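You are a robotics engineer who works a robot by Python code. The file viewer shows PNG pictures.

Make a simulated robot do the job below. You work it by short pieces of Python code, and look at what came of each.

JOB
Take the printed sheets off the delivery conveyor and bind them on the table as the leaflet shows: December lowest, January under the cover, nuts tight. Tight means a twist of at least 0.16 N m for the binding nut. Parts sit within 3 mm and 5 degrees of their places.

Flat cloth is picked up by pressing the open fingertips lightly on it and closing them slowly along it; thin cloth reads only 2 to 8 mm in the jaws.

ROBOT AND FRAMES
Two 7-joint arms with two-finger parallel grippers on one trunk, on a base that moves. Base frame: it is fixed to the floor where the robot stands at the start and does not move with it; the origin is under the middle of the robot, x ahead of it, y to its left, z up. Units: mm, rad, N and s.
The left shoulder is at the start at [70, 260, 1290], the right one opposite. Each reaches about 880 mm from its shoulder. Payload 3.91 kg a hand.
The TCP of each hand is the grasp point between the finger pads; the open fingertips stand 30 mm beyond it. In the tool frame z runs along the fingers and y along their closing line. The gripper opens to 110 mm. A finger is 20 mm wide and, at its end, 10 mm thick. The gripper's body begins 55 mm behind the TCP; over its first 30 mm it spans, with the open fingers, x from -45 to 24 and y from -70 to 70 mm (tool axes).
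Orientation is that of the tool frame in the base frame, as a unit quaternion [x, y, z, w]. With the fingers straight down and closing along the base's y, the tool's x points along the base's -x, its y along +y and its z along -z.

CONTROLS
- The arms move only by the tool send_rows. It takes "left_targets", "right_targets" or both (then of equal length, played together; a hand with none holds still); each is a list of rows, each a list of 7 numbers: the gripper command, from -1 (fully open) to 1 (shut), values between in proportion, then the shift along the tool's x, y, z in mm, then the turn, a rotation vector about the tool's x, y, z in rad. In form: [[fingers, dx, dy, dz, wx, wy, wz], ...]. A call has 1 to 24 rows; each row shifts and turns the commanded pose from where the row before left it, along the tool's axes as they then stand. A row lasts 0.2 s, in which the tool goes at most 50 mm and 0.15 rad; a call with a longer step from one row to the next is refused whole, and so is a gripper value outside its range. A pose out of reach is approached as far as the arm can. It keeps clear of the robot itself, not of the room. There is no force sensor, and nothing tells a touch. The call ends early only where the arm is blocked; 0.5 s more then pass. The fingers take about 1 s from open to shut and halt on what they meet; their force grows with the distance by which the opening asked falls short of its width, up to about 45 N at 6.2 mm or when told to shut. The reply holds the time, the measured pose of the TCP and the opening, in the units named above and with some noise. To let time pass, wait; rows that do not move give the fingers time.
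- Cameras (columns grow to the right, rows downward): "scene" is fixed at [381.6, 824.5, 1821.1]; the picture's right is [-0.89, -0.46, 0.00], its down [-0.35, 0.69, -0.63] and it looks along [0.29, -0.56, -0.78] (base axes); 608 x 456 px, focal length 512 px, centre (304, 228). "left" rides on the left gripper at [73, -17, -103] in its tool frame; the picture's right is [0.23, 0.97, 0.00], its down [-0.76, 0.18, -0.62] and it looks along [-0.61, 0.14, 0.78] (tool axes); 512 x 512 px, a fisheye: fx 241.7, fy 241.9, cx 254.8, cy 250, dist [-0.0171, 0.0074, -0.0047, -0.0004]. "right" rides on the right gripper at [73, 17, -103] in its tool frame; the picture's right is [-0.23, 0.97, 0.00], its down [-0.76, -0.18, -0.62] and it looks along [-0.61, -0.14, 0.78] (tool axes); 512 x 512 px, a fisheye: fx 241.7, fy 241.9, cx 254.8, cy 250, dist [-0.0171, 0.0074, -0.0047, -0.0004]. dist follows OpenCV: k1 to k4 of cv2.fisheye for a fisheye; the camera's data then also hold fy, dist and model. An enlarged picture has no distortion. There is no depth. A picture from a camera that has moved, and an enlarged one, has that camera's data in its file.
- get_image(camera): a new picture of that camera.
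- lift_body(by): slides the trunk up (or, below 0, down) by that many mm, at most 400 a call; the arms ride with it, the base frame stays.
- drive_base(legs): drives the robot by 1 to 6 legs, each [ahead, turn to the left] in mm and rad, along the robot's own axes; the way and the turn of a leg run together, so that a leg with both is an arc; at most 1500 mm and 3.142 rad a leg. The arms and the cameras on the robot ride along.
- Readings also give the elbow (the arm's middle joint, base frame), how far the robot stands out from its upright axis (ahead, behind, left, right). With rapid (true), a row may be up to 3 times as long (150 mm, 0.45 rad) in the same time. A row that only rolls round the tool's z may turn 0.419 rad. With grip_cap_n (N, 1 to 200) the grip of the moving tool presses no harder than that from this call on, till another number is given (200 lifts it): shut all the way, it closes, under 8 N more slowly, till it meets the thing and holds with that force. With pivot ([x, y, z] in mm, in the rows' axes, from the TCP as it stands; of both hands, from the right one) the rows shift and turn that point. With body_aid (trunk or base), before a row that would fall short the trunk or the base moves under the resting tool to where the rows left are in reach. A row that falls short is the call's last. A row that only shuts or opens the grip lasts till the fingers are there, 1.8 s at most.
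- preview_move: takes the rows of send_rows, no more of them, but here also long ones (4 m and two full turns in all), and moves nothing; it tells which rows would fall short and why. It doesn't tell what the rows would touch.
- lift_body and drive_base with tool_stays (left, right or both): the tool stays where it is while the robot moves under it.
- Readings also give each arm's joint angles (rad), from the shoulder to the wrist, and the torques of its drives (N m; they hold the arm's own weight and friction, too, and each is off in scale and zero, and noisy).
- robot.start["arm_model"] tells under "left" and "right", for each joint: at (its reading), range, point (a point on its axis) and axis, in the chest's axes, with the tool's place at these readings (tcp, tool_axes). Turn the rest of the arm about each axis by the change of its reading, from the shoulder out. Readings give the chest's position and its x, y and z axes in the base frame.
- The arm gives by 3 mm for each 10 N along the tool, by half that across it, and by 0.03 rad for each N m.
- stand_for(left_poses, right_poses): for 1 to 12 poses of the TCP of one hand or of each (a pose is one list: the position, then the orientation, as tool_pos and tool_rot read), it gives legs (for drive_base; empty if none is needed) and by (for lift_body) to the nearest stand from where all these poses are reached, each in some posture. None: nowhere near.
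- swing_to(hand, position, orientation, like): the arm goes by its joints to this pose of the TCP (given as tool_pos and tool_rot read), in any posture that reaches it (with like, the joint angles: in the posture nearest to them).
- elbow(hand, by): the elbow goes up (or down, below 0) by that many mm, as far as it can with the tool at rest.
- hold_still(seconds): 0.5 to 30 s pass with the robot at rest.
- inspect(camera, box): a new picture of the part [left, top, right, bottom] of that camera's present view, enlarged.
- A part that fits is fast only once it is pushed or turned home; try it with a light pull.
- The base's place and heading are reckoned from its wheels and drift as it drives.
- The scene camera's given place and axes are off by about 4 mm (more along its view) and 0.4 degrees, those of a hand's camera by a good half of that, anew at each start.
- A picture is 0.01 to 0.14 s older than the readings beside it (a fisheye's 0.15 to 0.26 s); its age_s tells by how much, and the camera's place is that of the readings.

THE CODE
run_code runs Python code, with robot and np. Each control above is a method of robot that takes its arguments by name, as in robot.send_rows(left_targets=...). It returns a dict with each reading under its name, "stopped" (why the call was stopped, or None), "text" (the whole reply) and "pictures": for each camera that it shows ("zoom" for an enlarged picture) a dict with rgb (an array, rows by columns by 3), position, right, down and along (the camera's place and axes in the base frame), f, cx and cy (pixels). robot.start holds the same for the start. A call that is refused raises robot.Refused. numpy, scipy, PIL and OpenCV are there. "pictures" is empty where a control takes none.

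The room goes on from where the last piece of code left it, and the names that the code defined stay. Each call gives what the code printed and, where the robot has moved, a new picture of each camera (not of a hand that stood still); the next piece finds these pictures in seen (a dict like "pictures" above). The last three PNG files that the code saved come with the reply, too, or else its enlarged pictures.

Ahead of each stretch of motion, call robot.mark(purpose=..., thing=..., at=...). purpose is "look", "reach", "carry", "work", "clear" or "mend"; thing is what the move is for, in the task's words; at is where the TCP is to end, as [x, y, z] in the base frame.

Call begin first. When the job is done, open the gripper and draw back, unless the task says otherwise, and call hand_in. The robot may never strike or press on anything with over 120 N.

Request:
begin()

```text
The code runs in /workdir/runs/start0.
t: 0.0
left_tool_pos: [479.0, 412.6, 1200.9]
left_tool_rot: [0.0, 1.0, -0.001, 0.0]
left_finger_gap: 110.0
left_joint angles: [-0.529, 2.477, 0.41, 1.876, -1.0, 0.611, 2.496]
left_joint torques: [22.18, 8.17, 7.38, -5.07, 0.07, 0.02, -0.04]
left_elbow: [249.4, 484.4, 1539.5]
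right_tool_pos: [317.0, -4.9, 1204.3]
right_tool_rot: [0.0, 1.0, 0.0, 0.0]
right_finger_gap: 109.9
right_joint angles: [2.173, 0.03, -1.491, 2.192, -1.262, 0.534, -2.44]
right_joint torques: [14.36, 4.51, 6.22, -3.27, -0.13, -0.02, -0.1]
right_elbow: [380.6, -241.9, 1506.9]
trunk travel left (down, up): [-800.0, 140.0]
robot x, y, heading: [-1.1, 1.8, 0.001]
stands out: [533.0, 284.0, 566.0, 323.0]
chest position: [0.4, -0.2, 1290.1]
chest axes: [[1.0, 0.0, -0.0002], [0.0, 1.0, -0.0002], [0.0002, 0.0002, 1.0]]
at 0 s; pictures: scene, right, left
```

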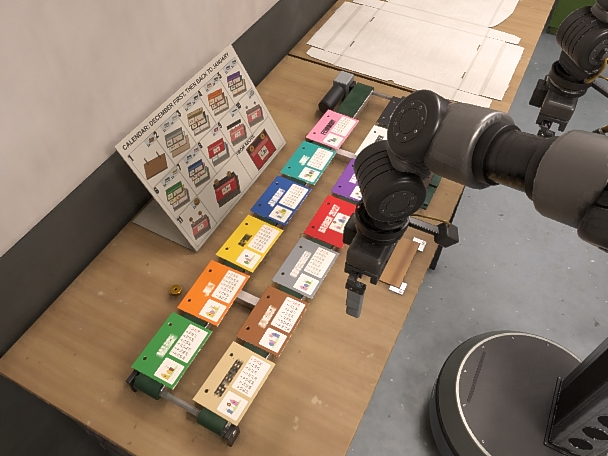

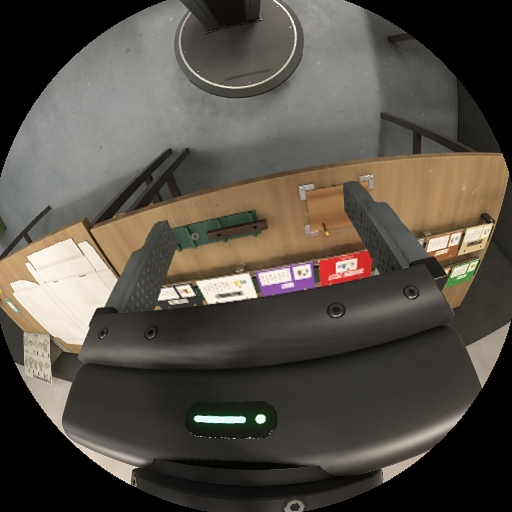

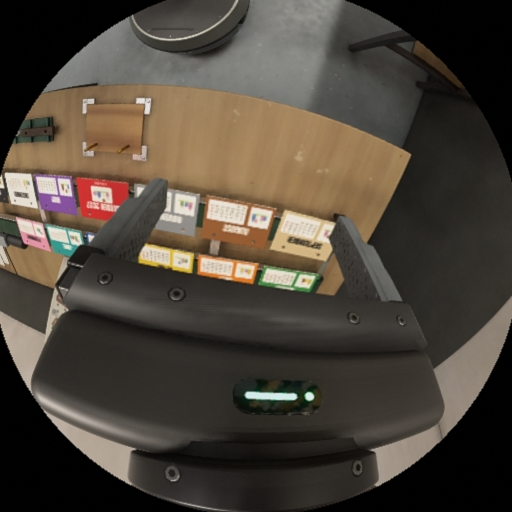

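```python
import json
print(robot.start.keys())
for k,v in robot.start['pictures'].items():
    print(k,{a:b for a,b in v.items() if a!='rgb'})
print(robot.start['arm_model'])
r=robot.inspect(camera='scene',box=[110,35,290,255])
r=robot.inspect(camera='scene',box=[110,90,210,190])
r=robot.inspect(camera='scene',box=[180,40,290,150])
print(r['text'])
```

```text
dict_keys(['stopped', 'text', 't', 'left_tool_pos', 'left_tool_rot', 'left_finger_gap', 'left_joint angles', 'left_joint torques', 'left_elbow', 'right_tool_pos', 'right_tool_rot', 'right_finger_gap', 'right_joint angles', 'right_joint torques', 'right_elbow', 'trunk travel left (down, up)', 'robot x, y, heading', 'stands out', 'chest position', 'chest axes', 'pictures', 'arm_model'])
scene {'position': array([ 381.6,  824.5, 1821.1]), 'right': array([-0.89  , -0.4559,  0.    ]), 'down': array([-0.3545,  0.6921, -0.6288]), 'along': array([ 0.2866, -0.5596, -0.7776]), 'f': 512.0, 'cx': 304.0, 'cy': 228.0, 'age_s': 0.123}
right {'position': array([ 242.8,   11.8, 1309. ]), 'right': array([2.290e-01, 9.734e-01, 4.000e-04]), 'down': array([ 0.7613, -0.1794,  0.6231]), 'along': array([ 0.6066, -0.1423, -0.7822]), 'f': 241.7, 'cx': 254.8, 'cy': 250.0, 'fy': 241.9, 'dist': array([-0.0171,  0.0074, -0.0047, -0.0004]), 'model': 'fisheye', 'age_s': 0.226}
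left {'position': array([ 406.2,  396.7, 1303. ]), 'right': array([-2.272e-01,  9.738e-01, -8.000e-04]), 'down': array([0.7619, 0.1783, 0.6226]), 'along': array([ 0.6065,  0.1409, -0.7825]), 'f': 241.7, 'cx': 254.8, 'cy': 250.0, 'fy': 241.9, 'dist': array([-0.0171,  0.0074, -0.0047, -0.0004]), 'model': 'fisheye', 'age_s': 0.235}
{'left': {'at': [-0.52796, 2.47732, 0.4098, 1.8764, -0.99955, 0.61069, 2.49512], 'range': [[-1.15192, 2.96706], [-0.40143, 2.56563], [-2.56563, 2.56563], [0.03491, 2.51327], [-1.46608, 1.46608], [-2.00713, 2.00713], [-3.00197, 3.00197]], 'point': [[69.8, 187.6, 0.1], [69.8, 259.9, 0.1], [114.8, 329.9, 77.4], [248.3, 483.4, 249.8], [443.6, 386.2, 164.8], [479.1, 413.0, 101.3], [479.1, 413.1, 46.3]], 'axis': [[0.0, -1.0, -0.0002], [0.8639, 0.0001, -0.5036], [-0.3966, -0.6163, -0.6803], [0.0595, 0.7223, -0.689], [-0.6538, -0.4934, -0.5737], [-0.6024, 0.7982, 0.0], [-0.0001, -0.0002, 1.0]], 'slides': [False, False, False, False, False, False, False], 'tcp': [479.1, 413.1, -88.7], 'tool_axes': [[-1.0, -0.0001, -0.0001], [-0.0001, 1.0, 0.0002], [0.0001, 0.0002, -1.0]]}, 'right': {'at': [2.17259, 0.03019, -1.49016, 2.19126, -1.26257, 0.53355, -2.44032], 'range': [[-1.15192, 2.96706], [-0.40143, 2.56563], [-2.56563, 2.56563], [0.03491, 2.51327], [-1.46608, 1.46608], [-2.00713, 2.00713], [-3.00197, 3.00197]], 'point': [[69.8, -188.0, 0.1], [69.8, -260.4, 0.0], [163.3, -263.8, 64.3], [380.9, -241.0, 216.8], [286.2, -31.6, 172.0], [316.4, -6.1, 105.3], [316.4, -6.1, 50.3]], 'axis': [[0.0, -1.0, -0.0002], [0.5662, 0.0001, -0.8243], [0.8239, -0.0303, 0.5659], [-0.5664, -0.0806, 0.8202], [0.6582, 0.5546, 0.509], [-0.6444, 0.7647, 0.0001], [0.0003, 0.0004, -1.0]], 'slides': [False, False, False, False, False, False, False], 'tcp': [316.5, -6.0, -84.7], 'tool_axes':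 [[-1.0, 0.0011, -0.0003], [0.0011, 1.0, 0.0004], [0.0003, 0.0004, -1.0]]}}
4.15 times; it has an f, cx and cy of its own
at 0 s; pictures: 002_zoom.png, 003_zoom.png, 004_zoom.png
```

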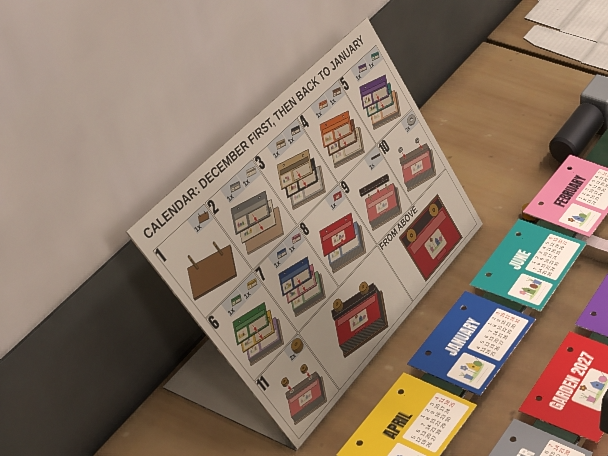

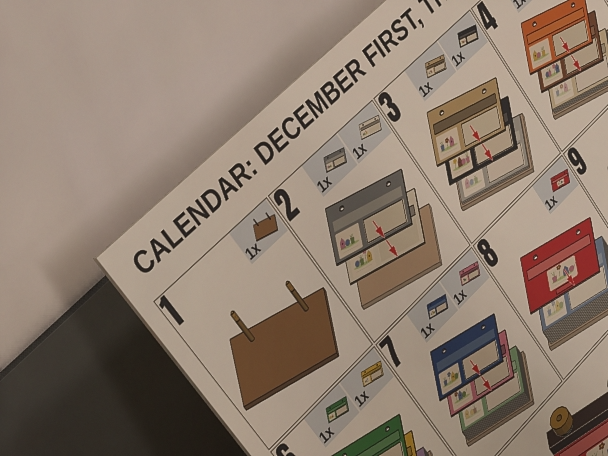

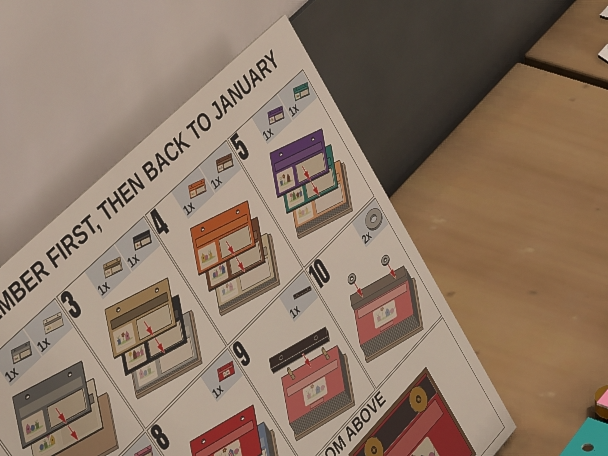

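```python
r=robot.inspect(camera='scene',box=[160,150,270,255])
r=robot.inspect(camera='scene',box=[205,105,295,185])
r=robot.inspect(camera='scene',box=[110,235,330,456])
```

```text
at 0 s; pictures: 005_zoom.png, 006_zoom.png, 007_zoom.png
```

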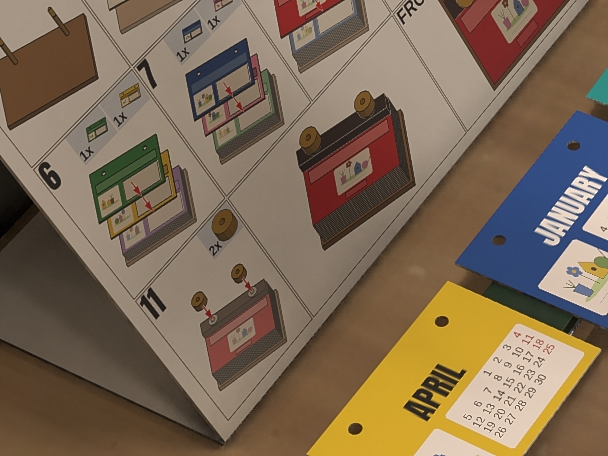

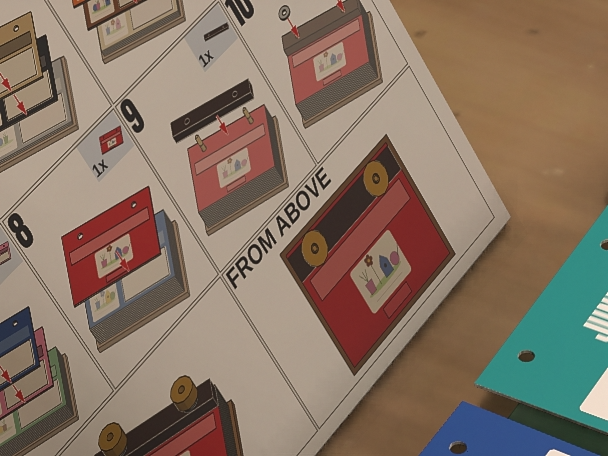

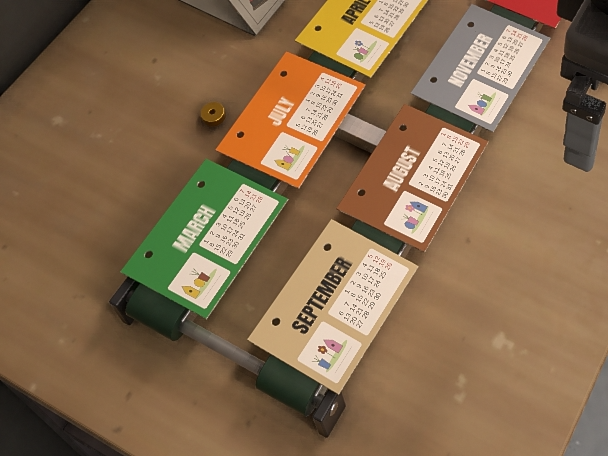

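```python
r=robot.inspect(camera='scene',box=[240,60,460,260])
r=robot.inspect(camera='right',box=[160,190,280,280])
r=robot.inspect(camera='right',box=[280,160,400,260])
```

```text
at 0 s; pictures: 008_zoom.png, 009_zoom.png, 010_zoom.png
```

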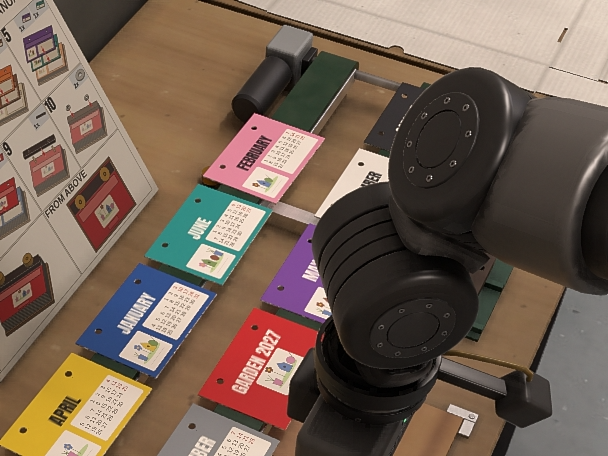

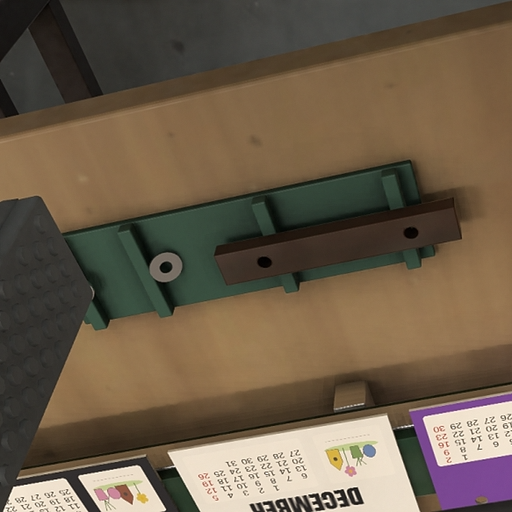

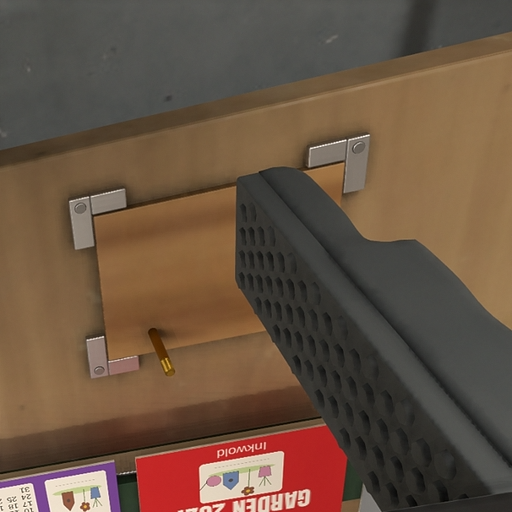

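```python
r=robot.inspect(camera='left',box=[70,85,165,180])
r=robot.inspect(camera='left',box=[0,90,100,190])
r=robot.inspect(camera='left',box=[0,160,130,290])
```

```text
at 0 s; pictures: 011_zoom.png, 012_zoom.png, 013_zoom.png
```

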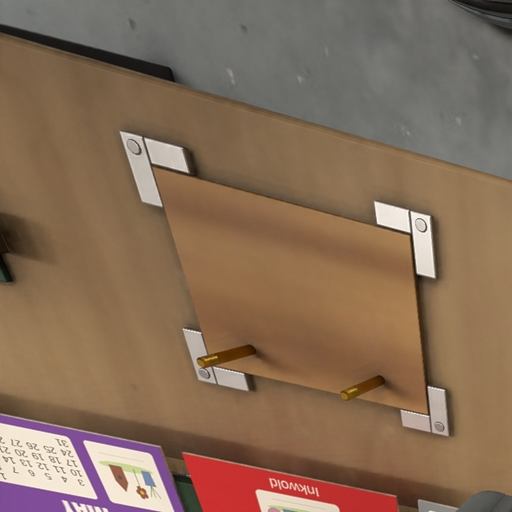

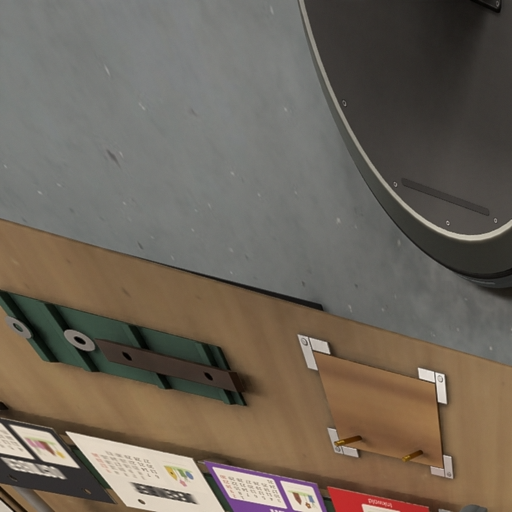

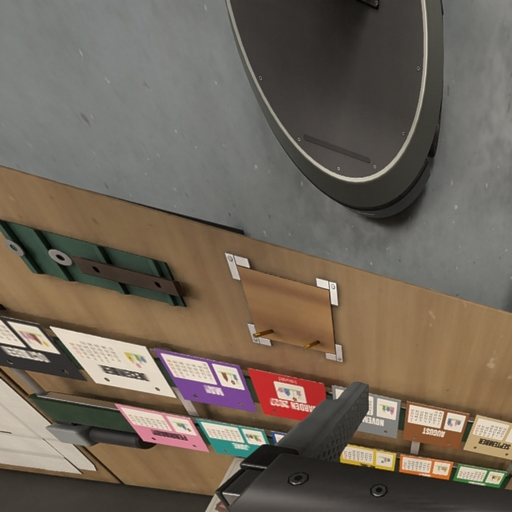

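```python
import cv2
from PIL import Image, ImageDraw
from scipy.spatial.transform import Rotation as Rot
from scipy.optimize import least_squares
def ray(p,u,v):
    f=p['f']; fy=p.get('fy',f)
    x=(u-p['cx'])/f; y=(v-p['cy'])/fy
    if p.get('model')=='fisheye':
        td=np.hypot(x,y); k=p['dist']; t=td
        for i in range(10):
            t=td/(1+k[0]*t**2+k[1]*t**4+k[2]*t**6+k[3]*t**8)
        s=np.sin(t)/max(td,1e-9)
        d=np.array([x*s,y*s,np.cos(t)])
    else:
        d=np.array([x,y,1.]); d/=np.linalg.norm(d)
    D=d[0]*np.array(p['right'])+d[1]*np.array(p['down'])+d[2]*np.array(p['along'])
    return np.array(p['position'],float),D/np.linalg.norm(D)
def proj(p,P):
    P=np.asarray(P,float); q=P-np.array(p['position'])
    x=q@np.array(p['right']); y=q@np.array(p['down']); z=q@np.array(p['along'])
    f=p['f']; fy=p.get('fy',f)
    if p.get('model')=='fisheye':
        r=np.hypot(x,y); t=np.arctan2(r,z); k=p['dist']
        td=t*(1+k[0]*t**2+k[1]*t**4+k[2]*t**6+k[3]*t**8)
        s=td/np.maximum(r,1e-9)
        return np.stack([p['cx']+f*x*s,p['cy']+fy*y*s],-1)
    return np.stack([p['cx']+f*x/z,p['cy']+fy*y/z],-1)
def onz(p,u,v,z):
    o,d=ray(p,u,v); return o+d*(z-o[2])/d[2]
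def tri(obs):
    A=np.zeros((3,3)); b=np.zeros(3); R=[]
    for p,u,v in obs:
        o,d=ray(p,u,v); M=np.eye(3)-np.outer(d,d); A+=M; b+=M@o; R.append((o,M))
    X=np.linalg.solve(A,b)
    return X,[round(float(np.linalg.norm(M@(X-o))),2) for o,M in R]
def ortho(p,z,x0,x1,y0,y1,s):
    # picture: up = +x, left = +y
    xs=np.arange(x1,x0,-1/s); ys=np.arange(y1,y0,-1/s)
    Y,X=np.meshgrid(ys,xs)
    P=np.stack([X,Y,np.full_like(X,z)],-1)
    uv=proj(p,P).astype(np.float32)
    return cv2.remap(np.ascontiguousarray(p['rgb']),uv[...,0],uv[...,1],cv2.INTER_CUBIC)
def save(a,n): Image.fromarray(np.asarray(a).astype(np.uint8)).save(n)
def zoom(cam,box):
    return robot.inspect(camera=cam,box=[int(b) for b in box])['pictures']['zoom']
S0=robot.start['pictures']
zl=zoom('left',[70,85,165,180]); zr=zoom('right',[280,160,400,260]); zs=zoom('scene',[370,215,450,305])
for z in (zl,zr,zs): print({a:b for a,b in z.items() if a!='rgb'}, z['rgb'].shape)
```

```text
{'position': array([ 406.2,  396.7, 1303. ]), 'right': array([-2.272e-01,  9.738e-01, -8.000e-04]), 'down': array([0.7619, 0.1783, 0.6226]), 'along': array([ 0.6065,  0.1409, -0.7825]), 'f': 586.4, 'cx': 748.2, 'cy': 681.7, 'age_s': 0.235} (512, 512, 3)
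{'position': array([ 242.8,   11.8, 1309. ]), 'right': array([2.290e-01, 9.734e-01, 4.000e-04]), 'down': array([ 0.7613, -0.1794,  0.6231]), 'along': array([ 0.6066, -0.1423, -0.7822]), 'f': 813.8, 'cx': -85.2, 'cy': 421.2, 'age_s': 0.226} (512, 512, 3)
{'position': array([ 381.6,  824.5, 1821.1]), 'right': array([-0.89  , -0.4559,  0.    ]), 'down': array([-0.3545,  0.6921, -0.6288]), 'along': array([ 0.2866, -0.5596, -0.7776]), 'f': 2593.9, 'cx': -233.1, 'cy': 65.9, 'age_s': 0.123} (456, 608, 3)
at 0 s; pictures: 014_zoom.png, 015_zoom.png, 016_zoom.png
```

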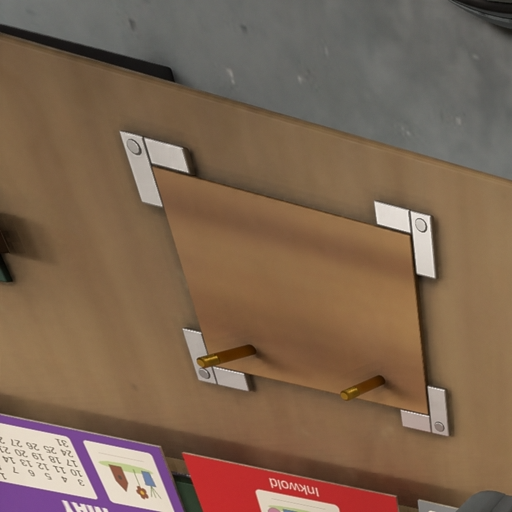

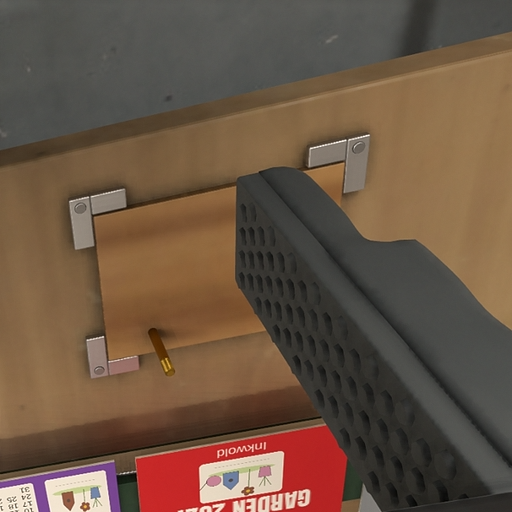

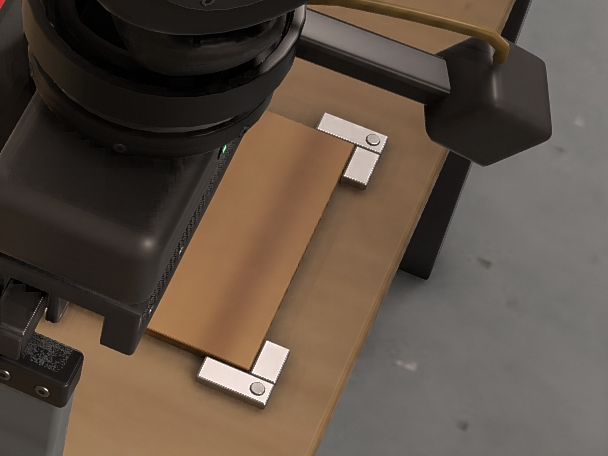

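```python
print('screw near right',tri([(zl,134,146),(zr,81,207.5),(zs,373,140)]))
print('screw near left',tri([(zl,421,225),(zr,358.5,147.5),(zs,257.5,388)]))
print('screw far right',tri([(zl,204,373),(zr,99,370.5)]))
print('corner NR',tri([(zl,153,168),(zr,93,215),(zs,354,145)]))
print('corner NL',tri([(zl,411,235),(zr,343,163),(zs,250,366)]))
print('post R base',tri([(zl,252,350),(zr,154,333)]))
print('post R top',tri([(zl,201,362),(zr,169,371)]))
zs2=zoom('scene',[190,270,320,430]); zl2=zoom('left',[195,185,345,270]); zr2=zoom('right',[245,240,385,300])
```

```text
screw near right (array([456.9996165 ,  58.68496614, 870.27852738]), [4.45, 3.72, 8.07])
screw near left (array([456.840355  , 209.2490207 , 872.24455939]), [4.29, 4.28, 8.3])
screw far right (array([570.3170724 ,  59.97002744, 867.67251643]), [0.81, 0.81])
corner NR (array([464.16068852,  64.86219135, 869.3941479 ]), [3.85, 4.26, 7.95])
corner NL (array([463.40706476, 201.88325284, 872.72378586]), [5.46, 3.98, 8.98])
post R base (array([547.63491599,  96.45374154, 869.58321694]), [0.9, 0.9])
post R top (array([546.9513979 ,  95.34133868, 912.85552565]), [0.49, 0.49])
at 0 s; pictures: 017_zoom.png, 018_zoom.png, 019_zoom.png
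```

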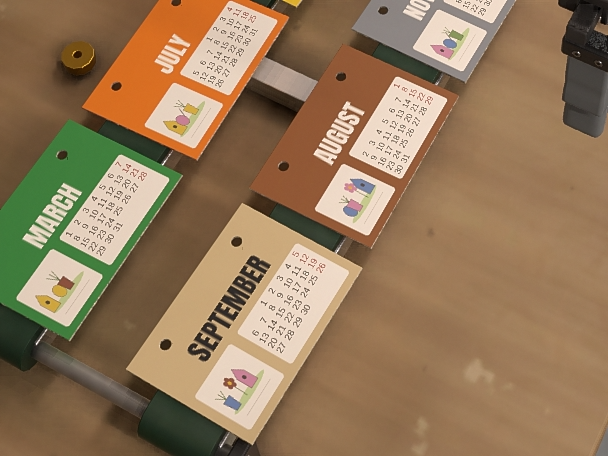

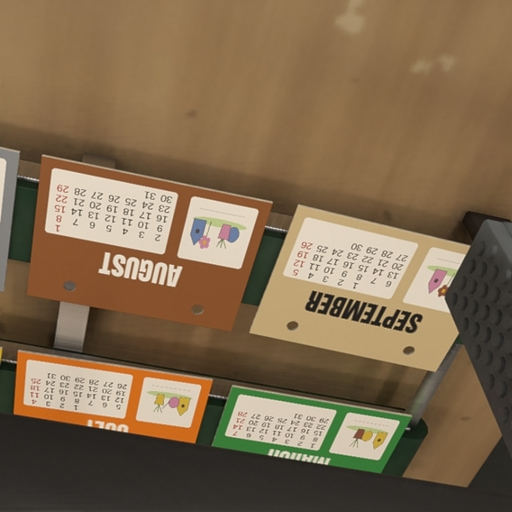

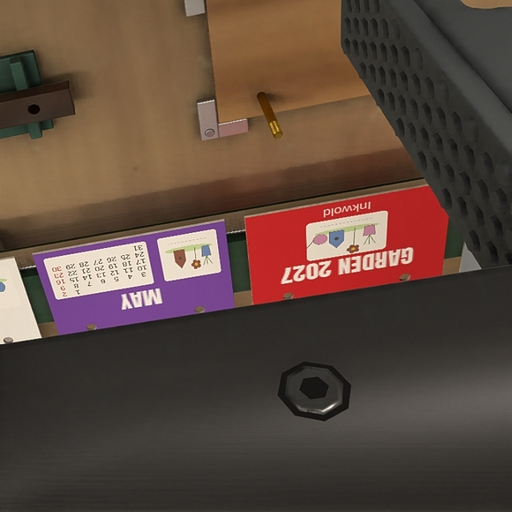

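```python
zl3=zoom('left',[25,165,135,225]); zs3=zoom('scene',[270,150,390,260]); zr3=zoom('right',[140,260,260,320])
```

```text
at 0 s; pictures: 020_zoom.png, 021_zoom.png, 022_zoom.png
```

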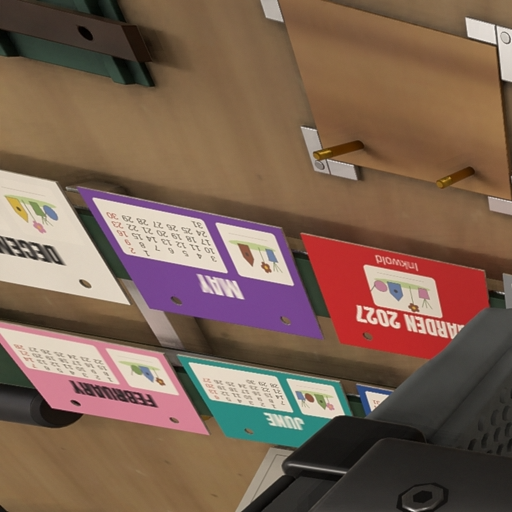

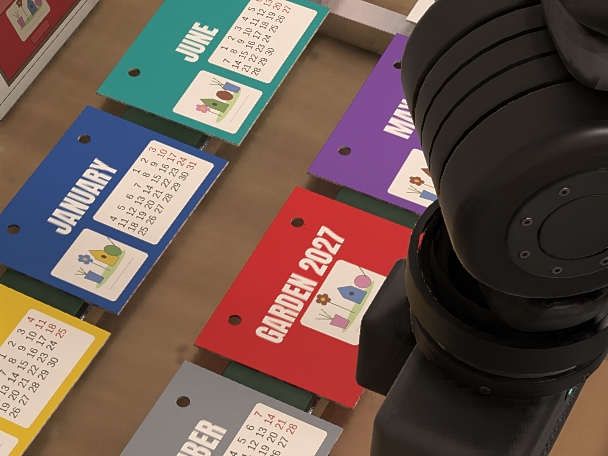

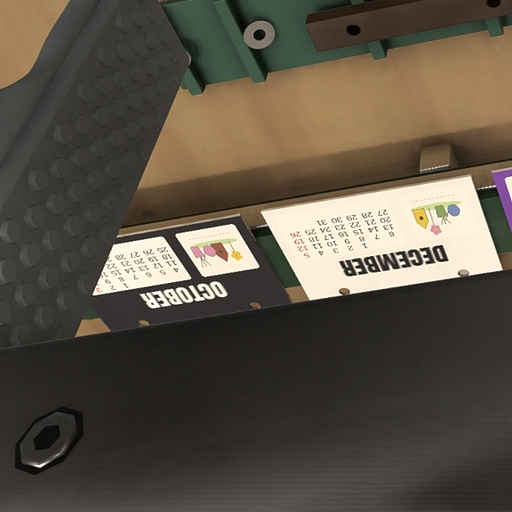

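```python
OBS=[]
def add(cam,p,d):
    for k,(u,v) in d.items(): OBS.append((cam,p,k,u,v))
add('scene',zs2,{'sep_FR':(244,203),'sep_NR':(362,267),'sep_NL':(252,443),'sep_FL':(126,372),'sep_hR':(236.5,241.5),'sep_hL':(165.5,344.5),
 'aug_FR':(341,44),'aug_NR':(459,97),'aug_NL':(373,248),'aug_FL':(250,189),'aug_hR':(341.5,77),'aug_hL':(283.5,166.5),'jul_NL':(197,159),'mar_NR':(183,174),'mar_NL':(72,339)})
add('left',zl2,{'aug_NR':(42,155),'aug_NL':(272,202),'aug_FL':(232,331),'aug_FR':(27,294),'aug_hR':(69,286),'aug_hL':(197,309),'sep_NR':(299,205),'sep_FR':(249,333),'sep_FL':(437,371),'sep_hR':(292,325.5),'sep_hL':(408.5,350),'jul_NL':(212,378),'mar_NR':(232,386),'mar_NL':(411,415)})
add('right',zr2,{'cov_NR':(244,216),'cov_hR':(288,297),'cov_hL':(406,278),'may_NR':(33,253),'may_NL':(225,220),'may_hR':(91,327),'may_hL':(199,310)})
add('left',zl3,{'may_NR':(78,187),'may_NL':(282,227),'may_FL':(323,339),'may_FR':(149,307),'may_hR':(176,300),'may_hL':(285,321),'cov_NR':(301,233),'cov_NL':(485,270),'cov_FR':(341,343),'cov_hR':(367,336),'dec_hL':(85,284),'jun_NR':(178,355),'jun_NL':(340,382)})
add('scene',zs3,{'jun_NL':(250,147),'jun_NR':(329,10),'may_FL':(308,171),'may_FR':(397,34),'may_hL':(344,151),'may_hR':(398,65),'cov_FR':(298,187),'cov_NL':(354,408),'cov_hR':(297,222),'cov_hL':(234,320)})
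add('right',zr3,{'dec_hL':(463,273)})
add('left',zl,{'b_sNR':(134,146),'b_sNL':(421,225),'b_sFR':(204,373),'b_NR':(153,168),'b_NL':(411,235),'b_pR':(252,350),'t_pR':(201,362)})
add('right',zr,{'b_sNR':(81,207.5),'b_sNL':(358.5,147.5),'b_sFR':(99,370.5),'b_NR':(93,215),'b_NL':(343,163),'b_pR':(154,333),'t_pR':(169,371)})
add('scene',zs,{'b_sNR':(373,140),'b_sNL':(257.5,388),'b_NR':(354,145),'b_NL':(250,366)})
def corr(p,c):
    # c: shift (3) and turn (3) in the camera's own axes
    M=np.array([p['right'],p['down'],p['along']],float).T
    U,_,Vt=np.linalg.svd(M); M=U@Vt
    q=dict(p); q['position']=np.array(p['position'])+M@c[:3]
    M2=M@Rot.from_rotvec(c[3:]).as_matrix()
    q['right'],q['down'],q['along']=M2.T
    return q
names=sorted({o[2] for o in OBS})
X0={n:tri([(o[1],o[3],o[4]) for o in OBS if o[2]==n])[0] for n in names}
cams=['scene','left','right']
sig={'scene':np.array([4,4,8,.007,.007,.007]),'left':np.array([2.2,2.2,2.2,.004,.004,.004]),'right':np.array([2.2,2.2,2.2,.004,.004,.004])}
def res(x):
    C={c:x[6*i:6*i+6] for i,c in enumerate(cams)}
    zsheet=x[18]; X=x[19:].reshape(-1,3); r=[]
    for c in cams: r+=list(C[c]/sig[c])
    for cam,p,k,u,v in OBS:
        r+=list((proj(corr(p,C[cam]),X[names.index(k)])-[u,v])/1.0)
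    for i,n in enumerate(names):
        if n[1]!='_': r.append((X[i,2]-zsheet)/0.3)
    return np.array(r)
x0=np.r_[np.zeros(18),920,np.array([X0[n] for n in names]).ravel()]
s=least_squares(res,x0,x_scale='jac')
np.set_printoptions(precision=4,suppress=True,linewidth=150)
CC={c:s.x[6*i:6*i+6] for i,c in enumerate(cams)}
print(CC,s.x[18],np.sqrt(np.mean(s.fun**2)))
XX=dict(zip(names,s.x[19:].reshape(-1,3)))
for n in names: print(n,XX[n].round(1))
```

```text
{'scene': array([ 2.0339,  1.8031, -9.455 , -0.0089,  0.0016, -0.0033]), 'left': array([-0.624 ,  0.876 , -2.3211, -0.0003,  0.0018,  0.0035]), 'right': array([ 0.6264, -0.4793,  2.9111,  0.004 , -0.002 ,  0.0009])} 917.566488883404 0.6729133263962744
aug_FL [698.6 485.8 917.6]
aug_FR [700.  355.8 917.5]
aug_NL [603.6 484.6 917.6]
aug_NR [604.3 355.5 917.5]
aug_hL [686.9 460.4 917.5]
aug_hR [687.  380.1 917.6]
b_NL [460.3 202.8 867.1]
b_NR [460.4  66.  865.3]
b_pR [546.6  95.5 868.1]
b_sFR [569.1  59.1 866.3]
b_sNL [453.6 210.4 866.4]
b_sNR [453.1  59.8 866.4]
cov_FR [698.1  70.2 917.6]
cov_NL [603.3 199.3 917.6]
cov_NR [603.6  69.6 917.5]
cov_hL [686.7 175.2 917.7]
cov_hR [686.8  94.3 917.6]
dec_hL [ 686.6 -111.8  917.6]
jul_NL [742.2 483.1 917.5]
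jun_NL [737.9  56.4 917.8]
jun_NR [744.2 -72.5 917.6]
mar_NL [743.6 626.8 917.6]
mar_NR [745.1 497.5 917.6]
may_FL [698.1  56.2 917.6]
may_FR [698.  -72.7 917.6]
may_NL [602.9  57.1 917.6]
may_NR [603.9 -72.6 917.5]
may_hL [686.3  31.5 917.6]
may_hR [686.5 -48.2 917.5]
sep_FL [701.1 628.2 917.5]
sep_FR [697.2 496.6 917.6]
sep_NL [607.6 629.3 917.6]
sep_NR [602.7 500.  917.6]
sep_hL [688.7 602.3 917.6]
sep_hR [686.2 522.2 917.5]
t_pR [545.9  94.3 911.6]
at 0 s; pictures: none, as the robot has not moved
```

```python
za=zoom('scene',[150,265,230,325]); zb=zoom('scene',[280,105,360,165]); zc=zoom('left',[80,130,135,165])
```

```text
at 0 s; pictures: 023_zoom.png, 024_zoom.png, 025_zoom.png
```

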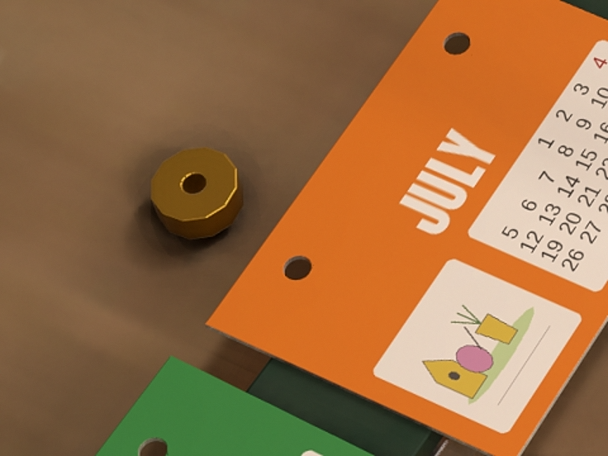

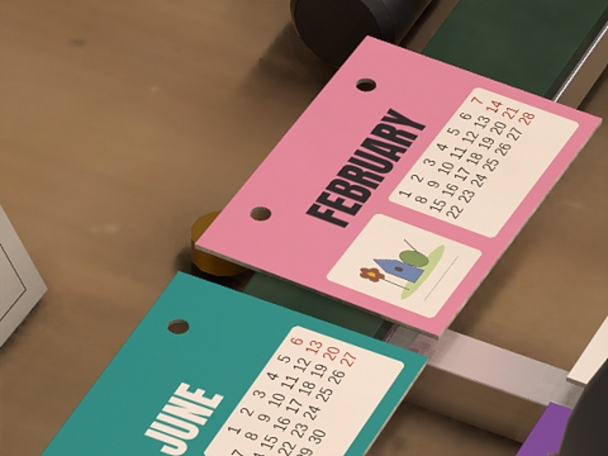

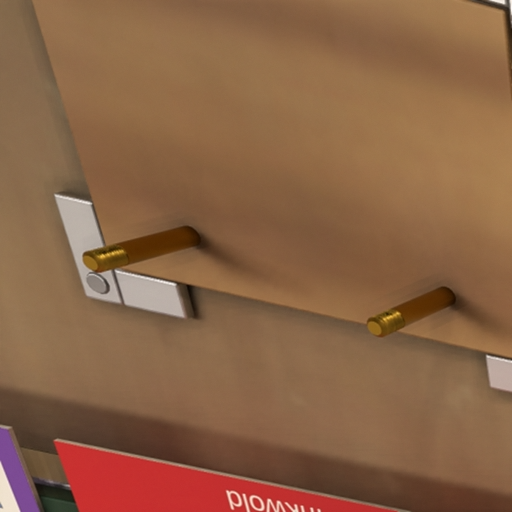

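```python
A=corr(za,CC['scene']); B=corr(zb,CC['scene']); Cc=corr(zc,CC['left'])
zt=917.6
print('jul holes',onz(A,298,268,zt),onz(A,457,43,zt),'dia',np.linalg.norm(onz(A,284,270,zt)-onz(A,312,266,zt)))
print('nut1',onz(A,194,183,876),'dia',np.linalg.norm(onz(A,150,190,876)-onz(A,238,176,876)),'hole',np.linalg.norm(onz(A,181,185,876)-onz(A,207,181,876)))
print('nut2',onz(B,223,235,876))
print('feb',[onz(B,*q,zt).round(1) for q in [(366,36),(602,117),(437,336),(195,245),(366,85),(261,213)]])
print('post tops',onz(Cc,92,262,911.6),onz(Cc,376,326,911.6))
o,d=ray(Cc,110,246); o,d2=ray(Cc,116,267); print('post dia',np.linalg.norm(d-d2)*np.linalg.norm(onz(Cc,113,256,905)-o))
Sc=corr(S0['scene'],CC['scene'])
print('leaflet feet',onz(Sc,196,252,860),onz(Sc,285,141,860),onz(Sc,131,221,860))
print('table corners',onz(Sc,0,358,860),onz(Sc,288,56,860),onz(Sc,345,456,860),onz(Sc,462,190,860))
im=ortho(Sc,917.6,380,1050,-450,750,0.9); save(im,'o1.png')
im=ortho(corr(S0['right'],CC['right']),868,380,750,-450,300,1.4); save(im,'o2.png')
```

```text
jul holes [825.8588 461.1834 917.6   ] [828.3736 381.1116 917.6   ] dia 7.437545709344648
nut1 [888.8686 434.9539 876.    ] dia 24.772485776463007 hole 7.3176108181020565
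nut2 [ 854.7615 -139.3459  876.    ]
feb [array([ 836.4, -217.8,  917.6]), array([ 741.7, -215.8,  917.6]), array([746.1, -84.8, 917.6]), array([840.1, -87.9, 917.6]), array([ 824.4, -192.8,  917.6]), array([ 827.2, -113.3,  917.6])]
post tops [546.3484  94.2314 911.6   ] [546.1182 174.1796 911.6   ]
post dia 5.654625850383989
leaflet feet [915.1314 324.2772 860.    ] [ 913.5107 -105.5304  860.    ] [1108.9328  319.8917  860.    ]
table corners [1113.607   721.2995  860.    ] [1101.9466 -472.7125  860.    ] [422.5452 573.5263 860.    ] [ 421.5621 -151.6602  860.    ]
at 0 s; pictures: o1.png, o2.png
```

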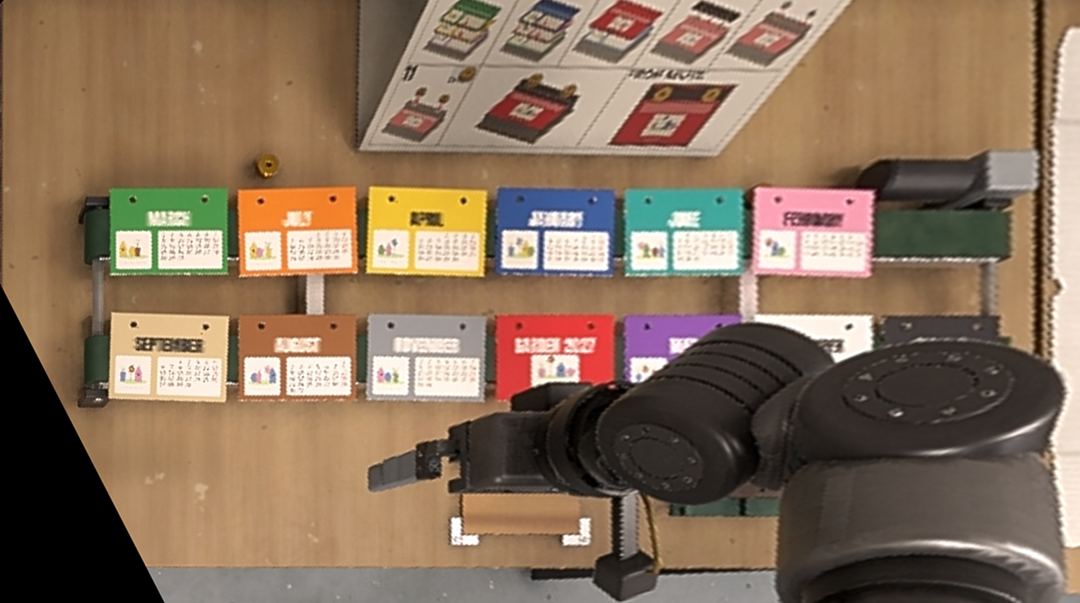

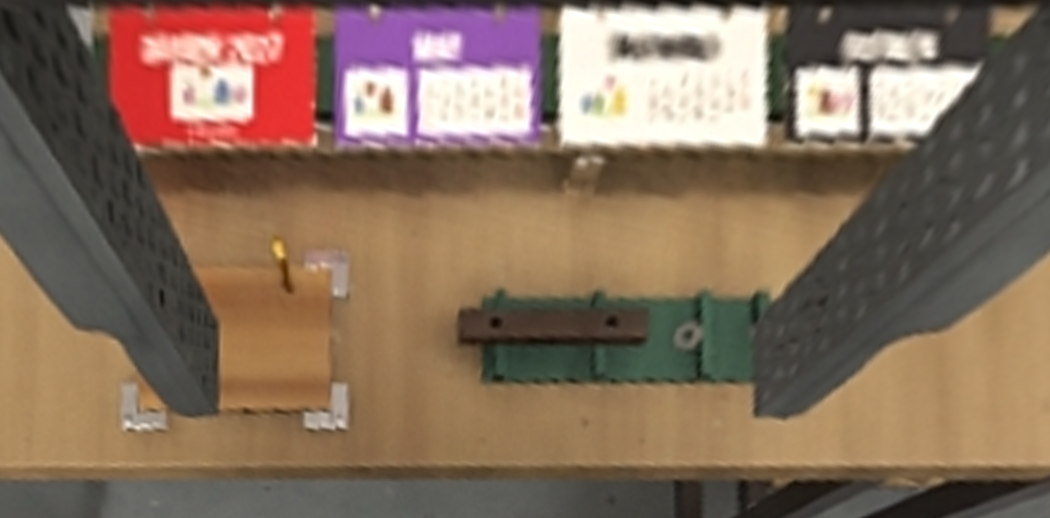

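```python
AM=robot.start['arm_model']
def fk(h,q,full=False):
    m=AM[h]; R=np.eye(3); t=np.zeros(3); pts=[]
    for i in range(7):
        a=np.array(m['axis'][i]); a/=np.linalg.norm(a); p=np.array(m['point'][i])
        pts.append(R@p+t)
        Ri=Rot.from_rotvec(a*(q[i]-m['at'][i])).as_matrix()
        t=R@(p-Ri@p)+t; R=R@Ri
    P=R@np.array(m['tcp'])+t; T=R@np.array(m['tool_axes']).T
    return (P,T,pts) if full else (P,T)
def Rz(yaw):
    # fingers down; yaw 0 = start orientation, positive = counter-clockwise from above
    return Rot.from_rotvec([0,0,yaw]).as_matrix()@np.diag([-1.,1,-1])
def quat(R): return list(Rot.from_matrix(R).as_quat())
def ik(h,P,T,q0,w=0.5):
    rg=np.array(AM[h]['range'])
    def f(q):
        p,t=fk(h,q)
        return np.r_[p-P,200*Rot.from_matrix(t.T@T).as_rotvec(),w*(q-q0)]
    s=least_squares(f,np.clip(q0,rg[:,0]+.021,rg[:,1]-.021),bounds=(rg[:,0]+.02,rg[:,1]-.02))
    return s.x,np.linalg.norm(s.fun[:6])
for h in ('left','right'):
    pts=np.array(AM[h]['point']); print(h,np.linalg.norm(pts[3]-pts[1]),np.linalg.norm(pts[4]-pts[3]),np.linalg.norm(pts[5]-pts[4]))
Bq=quat(Rz(-np.pi/2)); Aq=quat(Rz(np.pi/2)); Oq=quat(Rz(0))
L=[[651,563,942]+Bq,[791,562,942]+Bq,[791,135,942]+Bq,[511,135,895]+Bq,[889,435,895]+Oq,[546,175,930]+Oq]
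Rr=[[651,-294,942]+Bq,[791,-151,942]+Bq,[791,-8,942]+Bq,[511,135,895]+Bq,[855,-139,895]+Oq,[546,95,930]+Oq,[510,-280,895]+Oq]
print(robot.stand_for(left_poses=L,right_poses=Rr))
```

```text
left 379.6901236534867 234.12588494226776 77.52896233021568
right 379.6864627557848 234.14416499242512 77.5317999275136
{'stopped': None, 'text': 'legs: [[0.0, 0.244], [309.2, 0.0], [0.0, -0.244]]\nby: 100.0', 'legs': [[0.0, 0.244], [309.2, 0.0], [0.0, -0.244]], 'by': 100.0, 'pictures': {}}
at 0 s; pictures: scene
```

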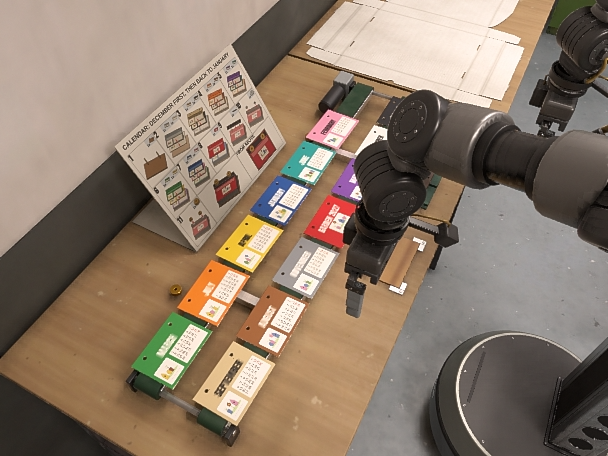

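```python
q0={h:np.array(AM[h]['at']) for h in AM}
def track(h,q,P,T,n=8):
    p0,t0=fk(h,q); rv=Rot.from_matrix(T@t0.T).as_rotvec()
    for s in np.linspace(0,1,n+1)[1:]:
        q,e=ik(h,p0+(P-p0)*s,Rot.from_rotvec(rv*s).as_matrix()@t0,q,w=2)
    q,e=ik(h,P,T,q,w=0.3)
    return q,e
def test(chest,v=True):
    chest=np.array(chest,float); out=[]
    for h,Ls in (('left',L),('right',Rr)):
        for l in Ls:
            q,e=track(h,q0[h],np.array(l[:3])-chest,Rot.from_quat(l[3:]).as_matrix(),n=5)
            rg=np.array(AM[h]['range']); mg=np.minimum(q-rg[:,0],rg[:,1]-q)
            if v: print(h,l[:3],round(e,1),q.round(2),'min margin j',mg.argmin()+1,round(mg.min(),2),'elbow',(fk(h,q,True)[2][3]+chest).round())
            out.append(round(e))
    return out
for c in ([200,0,1290],[250,0,1290],[250,0,1350]):
    print(c); test(c)
```

```text
[200, 0, 1290]
left [651, 563, 942] 0.0 [-1.02  2.29  0.04  1.65 -0.47  0.29  0.68] min margin j 1 0.13 elbow [ 500.  542. 1396.]
left [791, 562, 942] 40.8 [-1.13  2.54 -0.04  1.35 -0.19  0.48  0.89] min margin j 1 0.02 elbow [ 565.  475. 1395.]
left [791, 135, 942] 146.9 [-1.13  2.55  0.7   1.94 -0.49  0.05  1.27] min margin j 2 0.02 elbow [ 574.  456. 1407.]
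left [511, 135, 895] 135.1 [-1.13  2.55  0.49  2.47 -0.39 -0.26  1.42] min margin j 1 0.02 elbow [ 572.  460. 1402.]
left [889, 435, 895] 122.9 [-1.13  2.55  0.24  1.48 -0.28  0.26  2.53] min margin j 1 0.02 elbow [ 570.  466. 1398.]
left [546, 175, 930] 88.2 [-1.13  2.55  0.53  2.41 -0.49 -0.23  2.98] min margin j 1 0.02 elbow [ 573.  459. 1403.]
right [651, -294, 942] 0.0 [ 1.62  0.74 -1.98  2.01 -1.22 -0.12 -1.91] min margin j 5 0.25 elbow [ 568. -495. 1293.]
right [791, -151, 942] 0.0 [ 1.6   0.23 -1.98  1.3  -1.19  0.14 -2.05] min margin j 5 0.28 elbow [ 645. -318. 1290.]
right [791, -8, 942] 0.0 [ 1.58 -0.14 -2.02  0.98 -1.19  0.26 -1.97] min margin j 2 0.26 elbow [ 640. -178. 1281.]
right [511, 135, 895] 6.1 [ 1.29 -0.38 -1.77  1.55 -1.45 -0.26 -1.21] min margin j 2 0.02 elbow [ 594.  -91. 1189.]
right [855, -139, 895] 78.0 [ 1.73 -0.01 -2.55  1.29 -0.63  0.25 -2.98] min margin j 7 0.02 elbow [ 647. -238. 1325.]
right [546, 95, 930] 0.0 [ 1.64 -0.35 -2.01  1.72 -1.11  0.   -2.66] min margin j 2 0.05 elbow [ 615. -103. 1301.]
right [510, -280, 895] 9.4 [ 1.31  0.73 -1.87  2.44 -1.45 -0.5  -2.98] min margin j 5 0.02 elbow [ 558. -492. 1203.]
[250, 0, 1290]
left [651, 563, 942] 0.0 [-0.91  2.18  0.    1.8  -0.54  0.17  0.62] min margin j 1 0.25 elbow [ 509.  571. 1399.]
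left [791, 562, 942] 14.7 [-1.13  2.5  -0.04  1.41 -0.23  0.48  0.85] min margin j 1 0.02 elbow [ 607.  487. 1391.]
left [791, 135, 942] 130.3 [-1.13  2.55  0.7   2.03 -0.52  0.02  1.32] min margin j 1 0.02 elbow [ 624.  456. 1407.]
left [511, 135, 895] 144.0 [-1.13  2.55  0.43  2.49 -0.35 -0.22  1.4 ] min margin j 1 0.02 elbow [ 622.  462. 1401.]
left [889, 435, 895] 94.2 [-1.13  2.55  0.21  1.55 -0.3   0.25  2.54] min margin j 1 0.02 elbow [ 619.  467. 1397.]
left [546, 175, 930] 93.3 [-1.13  2.55  0.47  2.49 -0.44 -0.27  2.98] min margin j 7 0.02 elbow [ 622.  461. 1402.]
right [651, -294, 942] 0.0 [ 1.61  0.79 -1.99  2.2  -1.24 -0.2  -1.77] min margin j 5 0.23 elbow [ 607. -509. 1289.]
right [791, -151, 942] 0.0 [ 1.61  0.3  -1.96  1.56 -1.2   0.04 -1.88] min margin j 5 0.27 elbow [ 690. -346. 1293.]
right [791, -8, 942] 0.0 [ 1.59 -0.06 -1.95  1.28 -1.21  0.13 -1.78] min margin j 5 0.26 elbow [ 696. -210. 1287.]
right [511, 135, 895] 17.3 [ 1.25 -0.38 -1.78  1.7  -1.45 -0.31 -1.06] min margin j 2 0.02 elbow [ 640.  -91. 1176.]
right [855, -139, 895] 59.0 [ 1.77 -0.01 -2.55  1.44 -0.64  0.19 -2.98] min margin j 3 0.02 elbow [ 696. -241. 1338.]
right [546, 95, 930] 0.0 [ 1.56 -0.38 -1.92  1.83 -1.23 -0.09 -2.52] min margin j 2 0.02 elbow [ 660.  -93. 1277.]
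right [510, -280, 895] 10.2 [ 1.62  0.5  -2.54  2.49 -0.86 -0.65 -2.98] min margin j 4 0.02 elbow [ 661. -427. 1281.]
[250, 0, 1350]
left [651, 563, 942] 0.7 [-1.13  2.25 -0.01  1.71 -0.33  0.13  0.68] min margin j 1 0.02 elbow [ 548.  555. 1423.]
left [791, 562, 942] 58.4 [-1.13  2.43 -0.02  1.52 -0.21  0.28  0.82] min margin j 1 0.02 elbow [ 592.  508. 1444.]
left [791, 135, 942] 165.5 [-1.13  2.55  0.57  2.04 -0.39 -0.03  1.27] min margin j 2 0.02 elbow [ 623.  458. 1464.]
left [511, 135, 895] 182.7 [-1.13  2.55  0.31  2.49 -0.25 -0.28  1.3 ] min margin j 1 0.02 elbow [ 621.  465. 1459.]
left [889, 435, 895] 139.1 [-1.13  2.55  0.14  1.62 -0.2   0.16  2.56] min margin j 1 0.02 elbow [ 618.  469. 1456.]
left [546, 175, 930] 130.3 [-1.13  2.55  0.34  2.47 -0.32 -0.3   2.9 ] min margin j 1 0.02 elbow [ 621.  464. 1459.]
right [651, -294, 942] 0.0 [ 1.48  0.76 -2.03  2.08 -1.14 -0.31 -1.88] min margin j 5 0.33 elbow [ 610. -502. 1309.]
right [791, -151, 942] 0.0 [ 1.5   0.28 -1.99  1.46 -1.12 -0.02 -1.94] min margin j 5 0.34 elbow [ 690. -336. 1311.]
right [791, -8, 942] 0.0 [ 1.48 -0.09 -2.    1.17 -1.14  0.08 -1.84] min margin j 2 0.31 elbow [ 692. -199. 1303.]
right [511, 135, 895] 10.6 [ 1.08 -0.38 -1.82  1.52 -1.45 -0.45 -1.22] min margin j 2 0.02 elbow [ 615.  -92. 1182.]
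right [855, -139, 895] 68.4 [ 1.63 -0.02 -2.55  1.35 -0.65  0.12 -2.98] min margin j 7 0.02 elbow [ 699. -235. 1347.]
right [546, 95, 930] 0.0 [ 1.41 -0.38 -2.01  1.71 -1.21 -0.2  -2.63] min margin j 2 0.02 elbow [ 654.  -94. 1282.]
right [510, -280, 895] 10.5 [ 1.08  0.71 -1.91  2.4  -1.45 -0.74 -2.98] min margin j 7 0.02 elbow [ 584. -486. 1197.]
at 0 s; pictures: none, as the robot has not moved
```

```python
def ikbest(h,P,T,seed):
    rg=np.array(AM[h]['range']); mid=rg.mean(1); half=(rg[:,1]-rg[:,0])/2
    def f(q):
        p,t=fk(h,q)
        return np.r_[p-P,200*Rot.from_matrix(t.T@T).as_rotvec(),3*((q-mid)/half)**3]
    best=None
    for j7 in (-1.5,1.5):
        sd=np.array(seed,float); sd[6]=j7
        s=least_squares(f,sd,bounds=(rg[:,0]+.02,rg[:,1]-.02),max_nfev=40)
        if best is None or s.cost<best.cost: best=s
    q=best.x
    return q,np.linalg.norm(best.fun[:6]),np.minimum(q-rg[:,0],rg[:,1]-q)
seedR=[1.6,0.3,-1.9,1.6,-1.1,0,-1.5]; seedL=[1.6,0.3,1.9,1.6,-1.1,0,1.5]
print(fk('left',seedL,True)[2][3],fk('left',seedL)[1][:,2], fk('left',[1.6,0.3,1.9,1.6,1.1,0,1.5])[1][:,2], fk('right',seedR)[1][:,2])
z1=zoom('right',[150,0,330,130]); z2=zoom('right',[60,100,260,260]); z3=zoom('scene',[400,256,608,456])
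```

```text
[422.7799 399.8381   0.4774] [-0.2451  0.681   0.69  ] [-0.0252  0.1309 -0.9911] [ 0.058   0.1388 -0.9886]
at 0 s; pictures: 028_zoom.png, 029_zoom.png, 030_zoom.png
```

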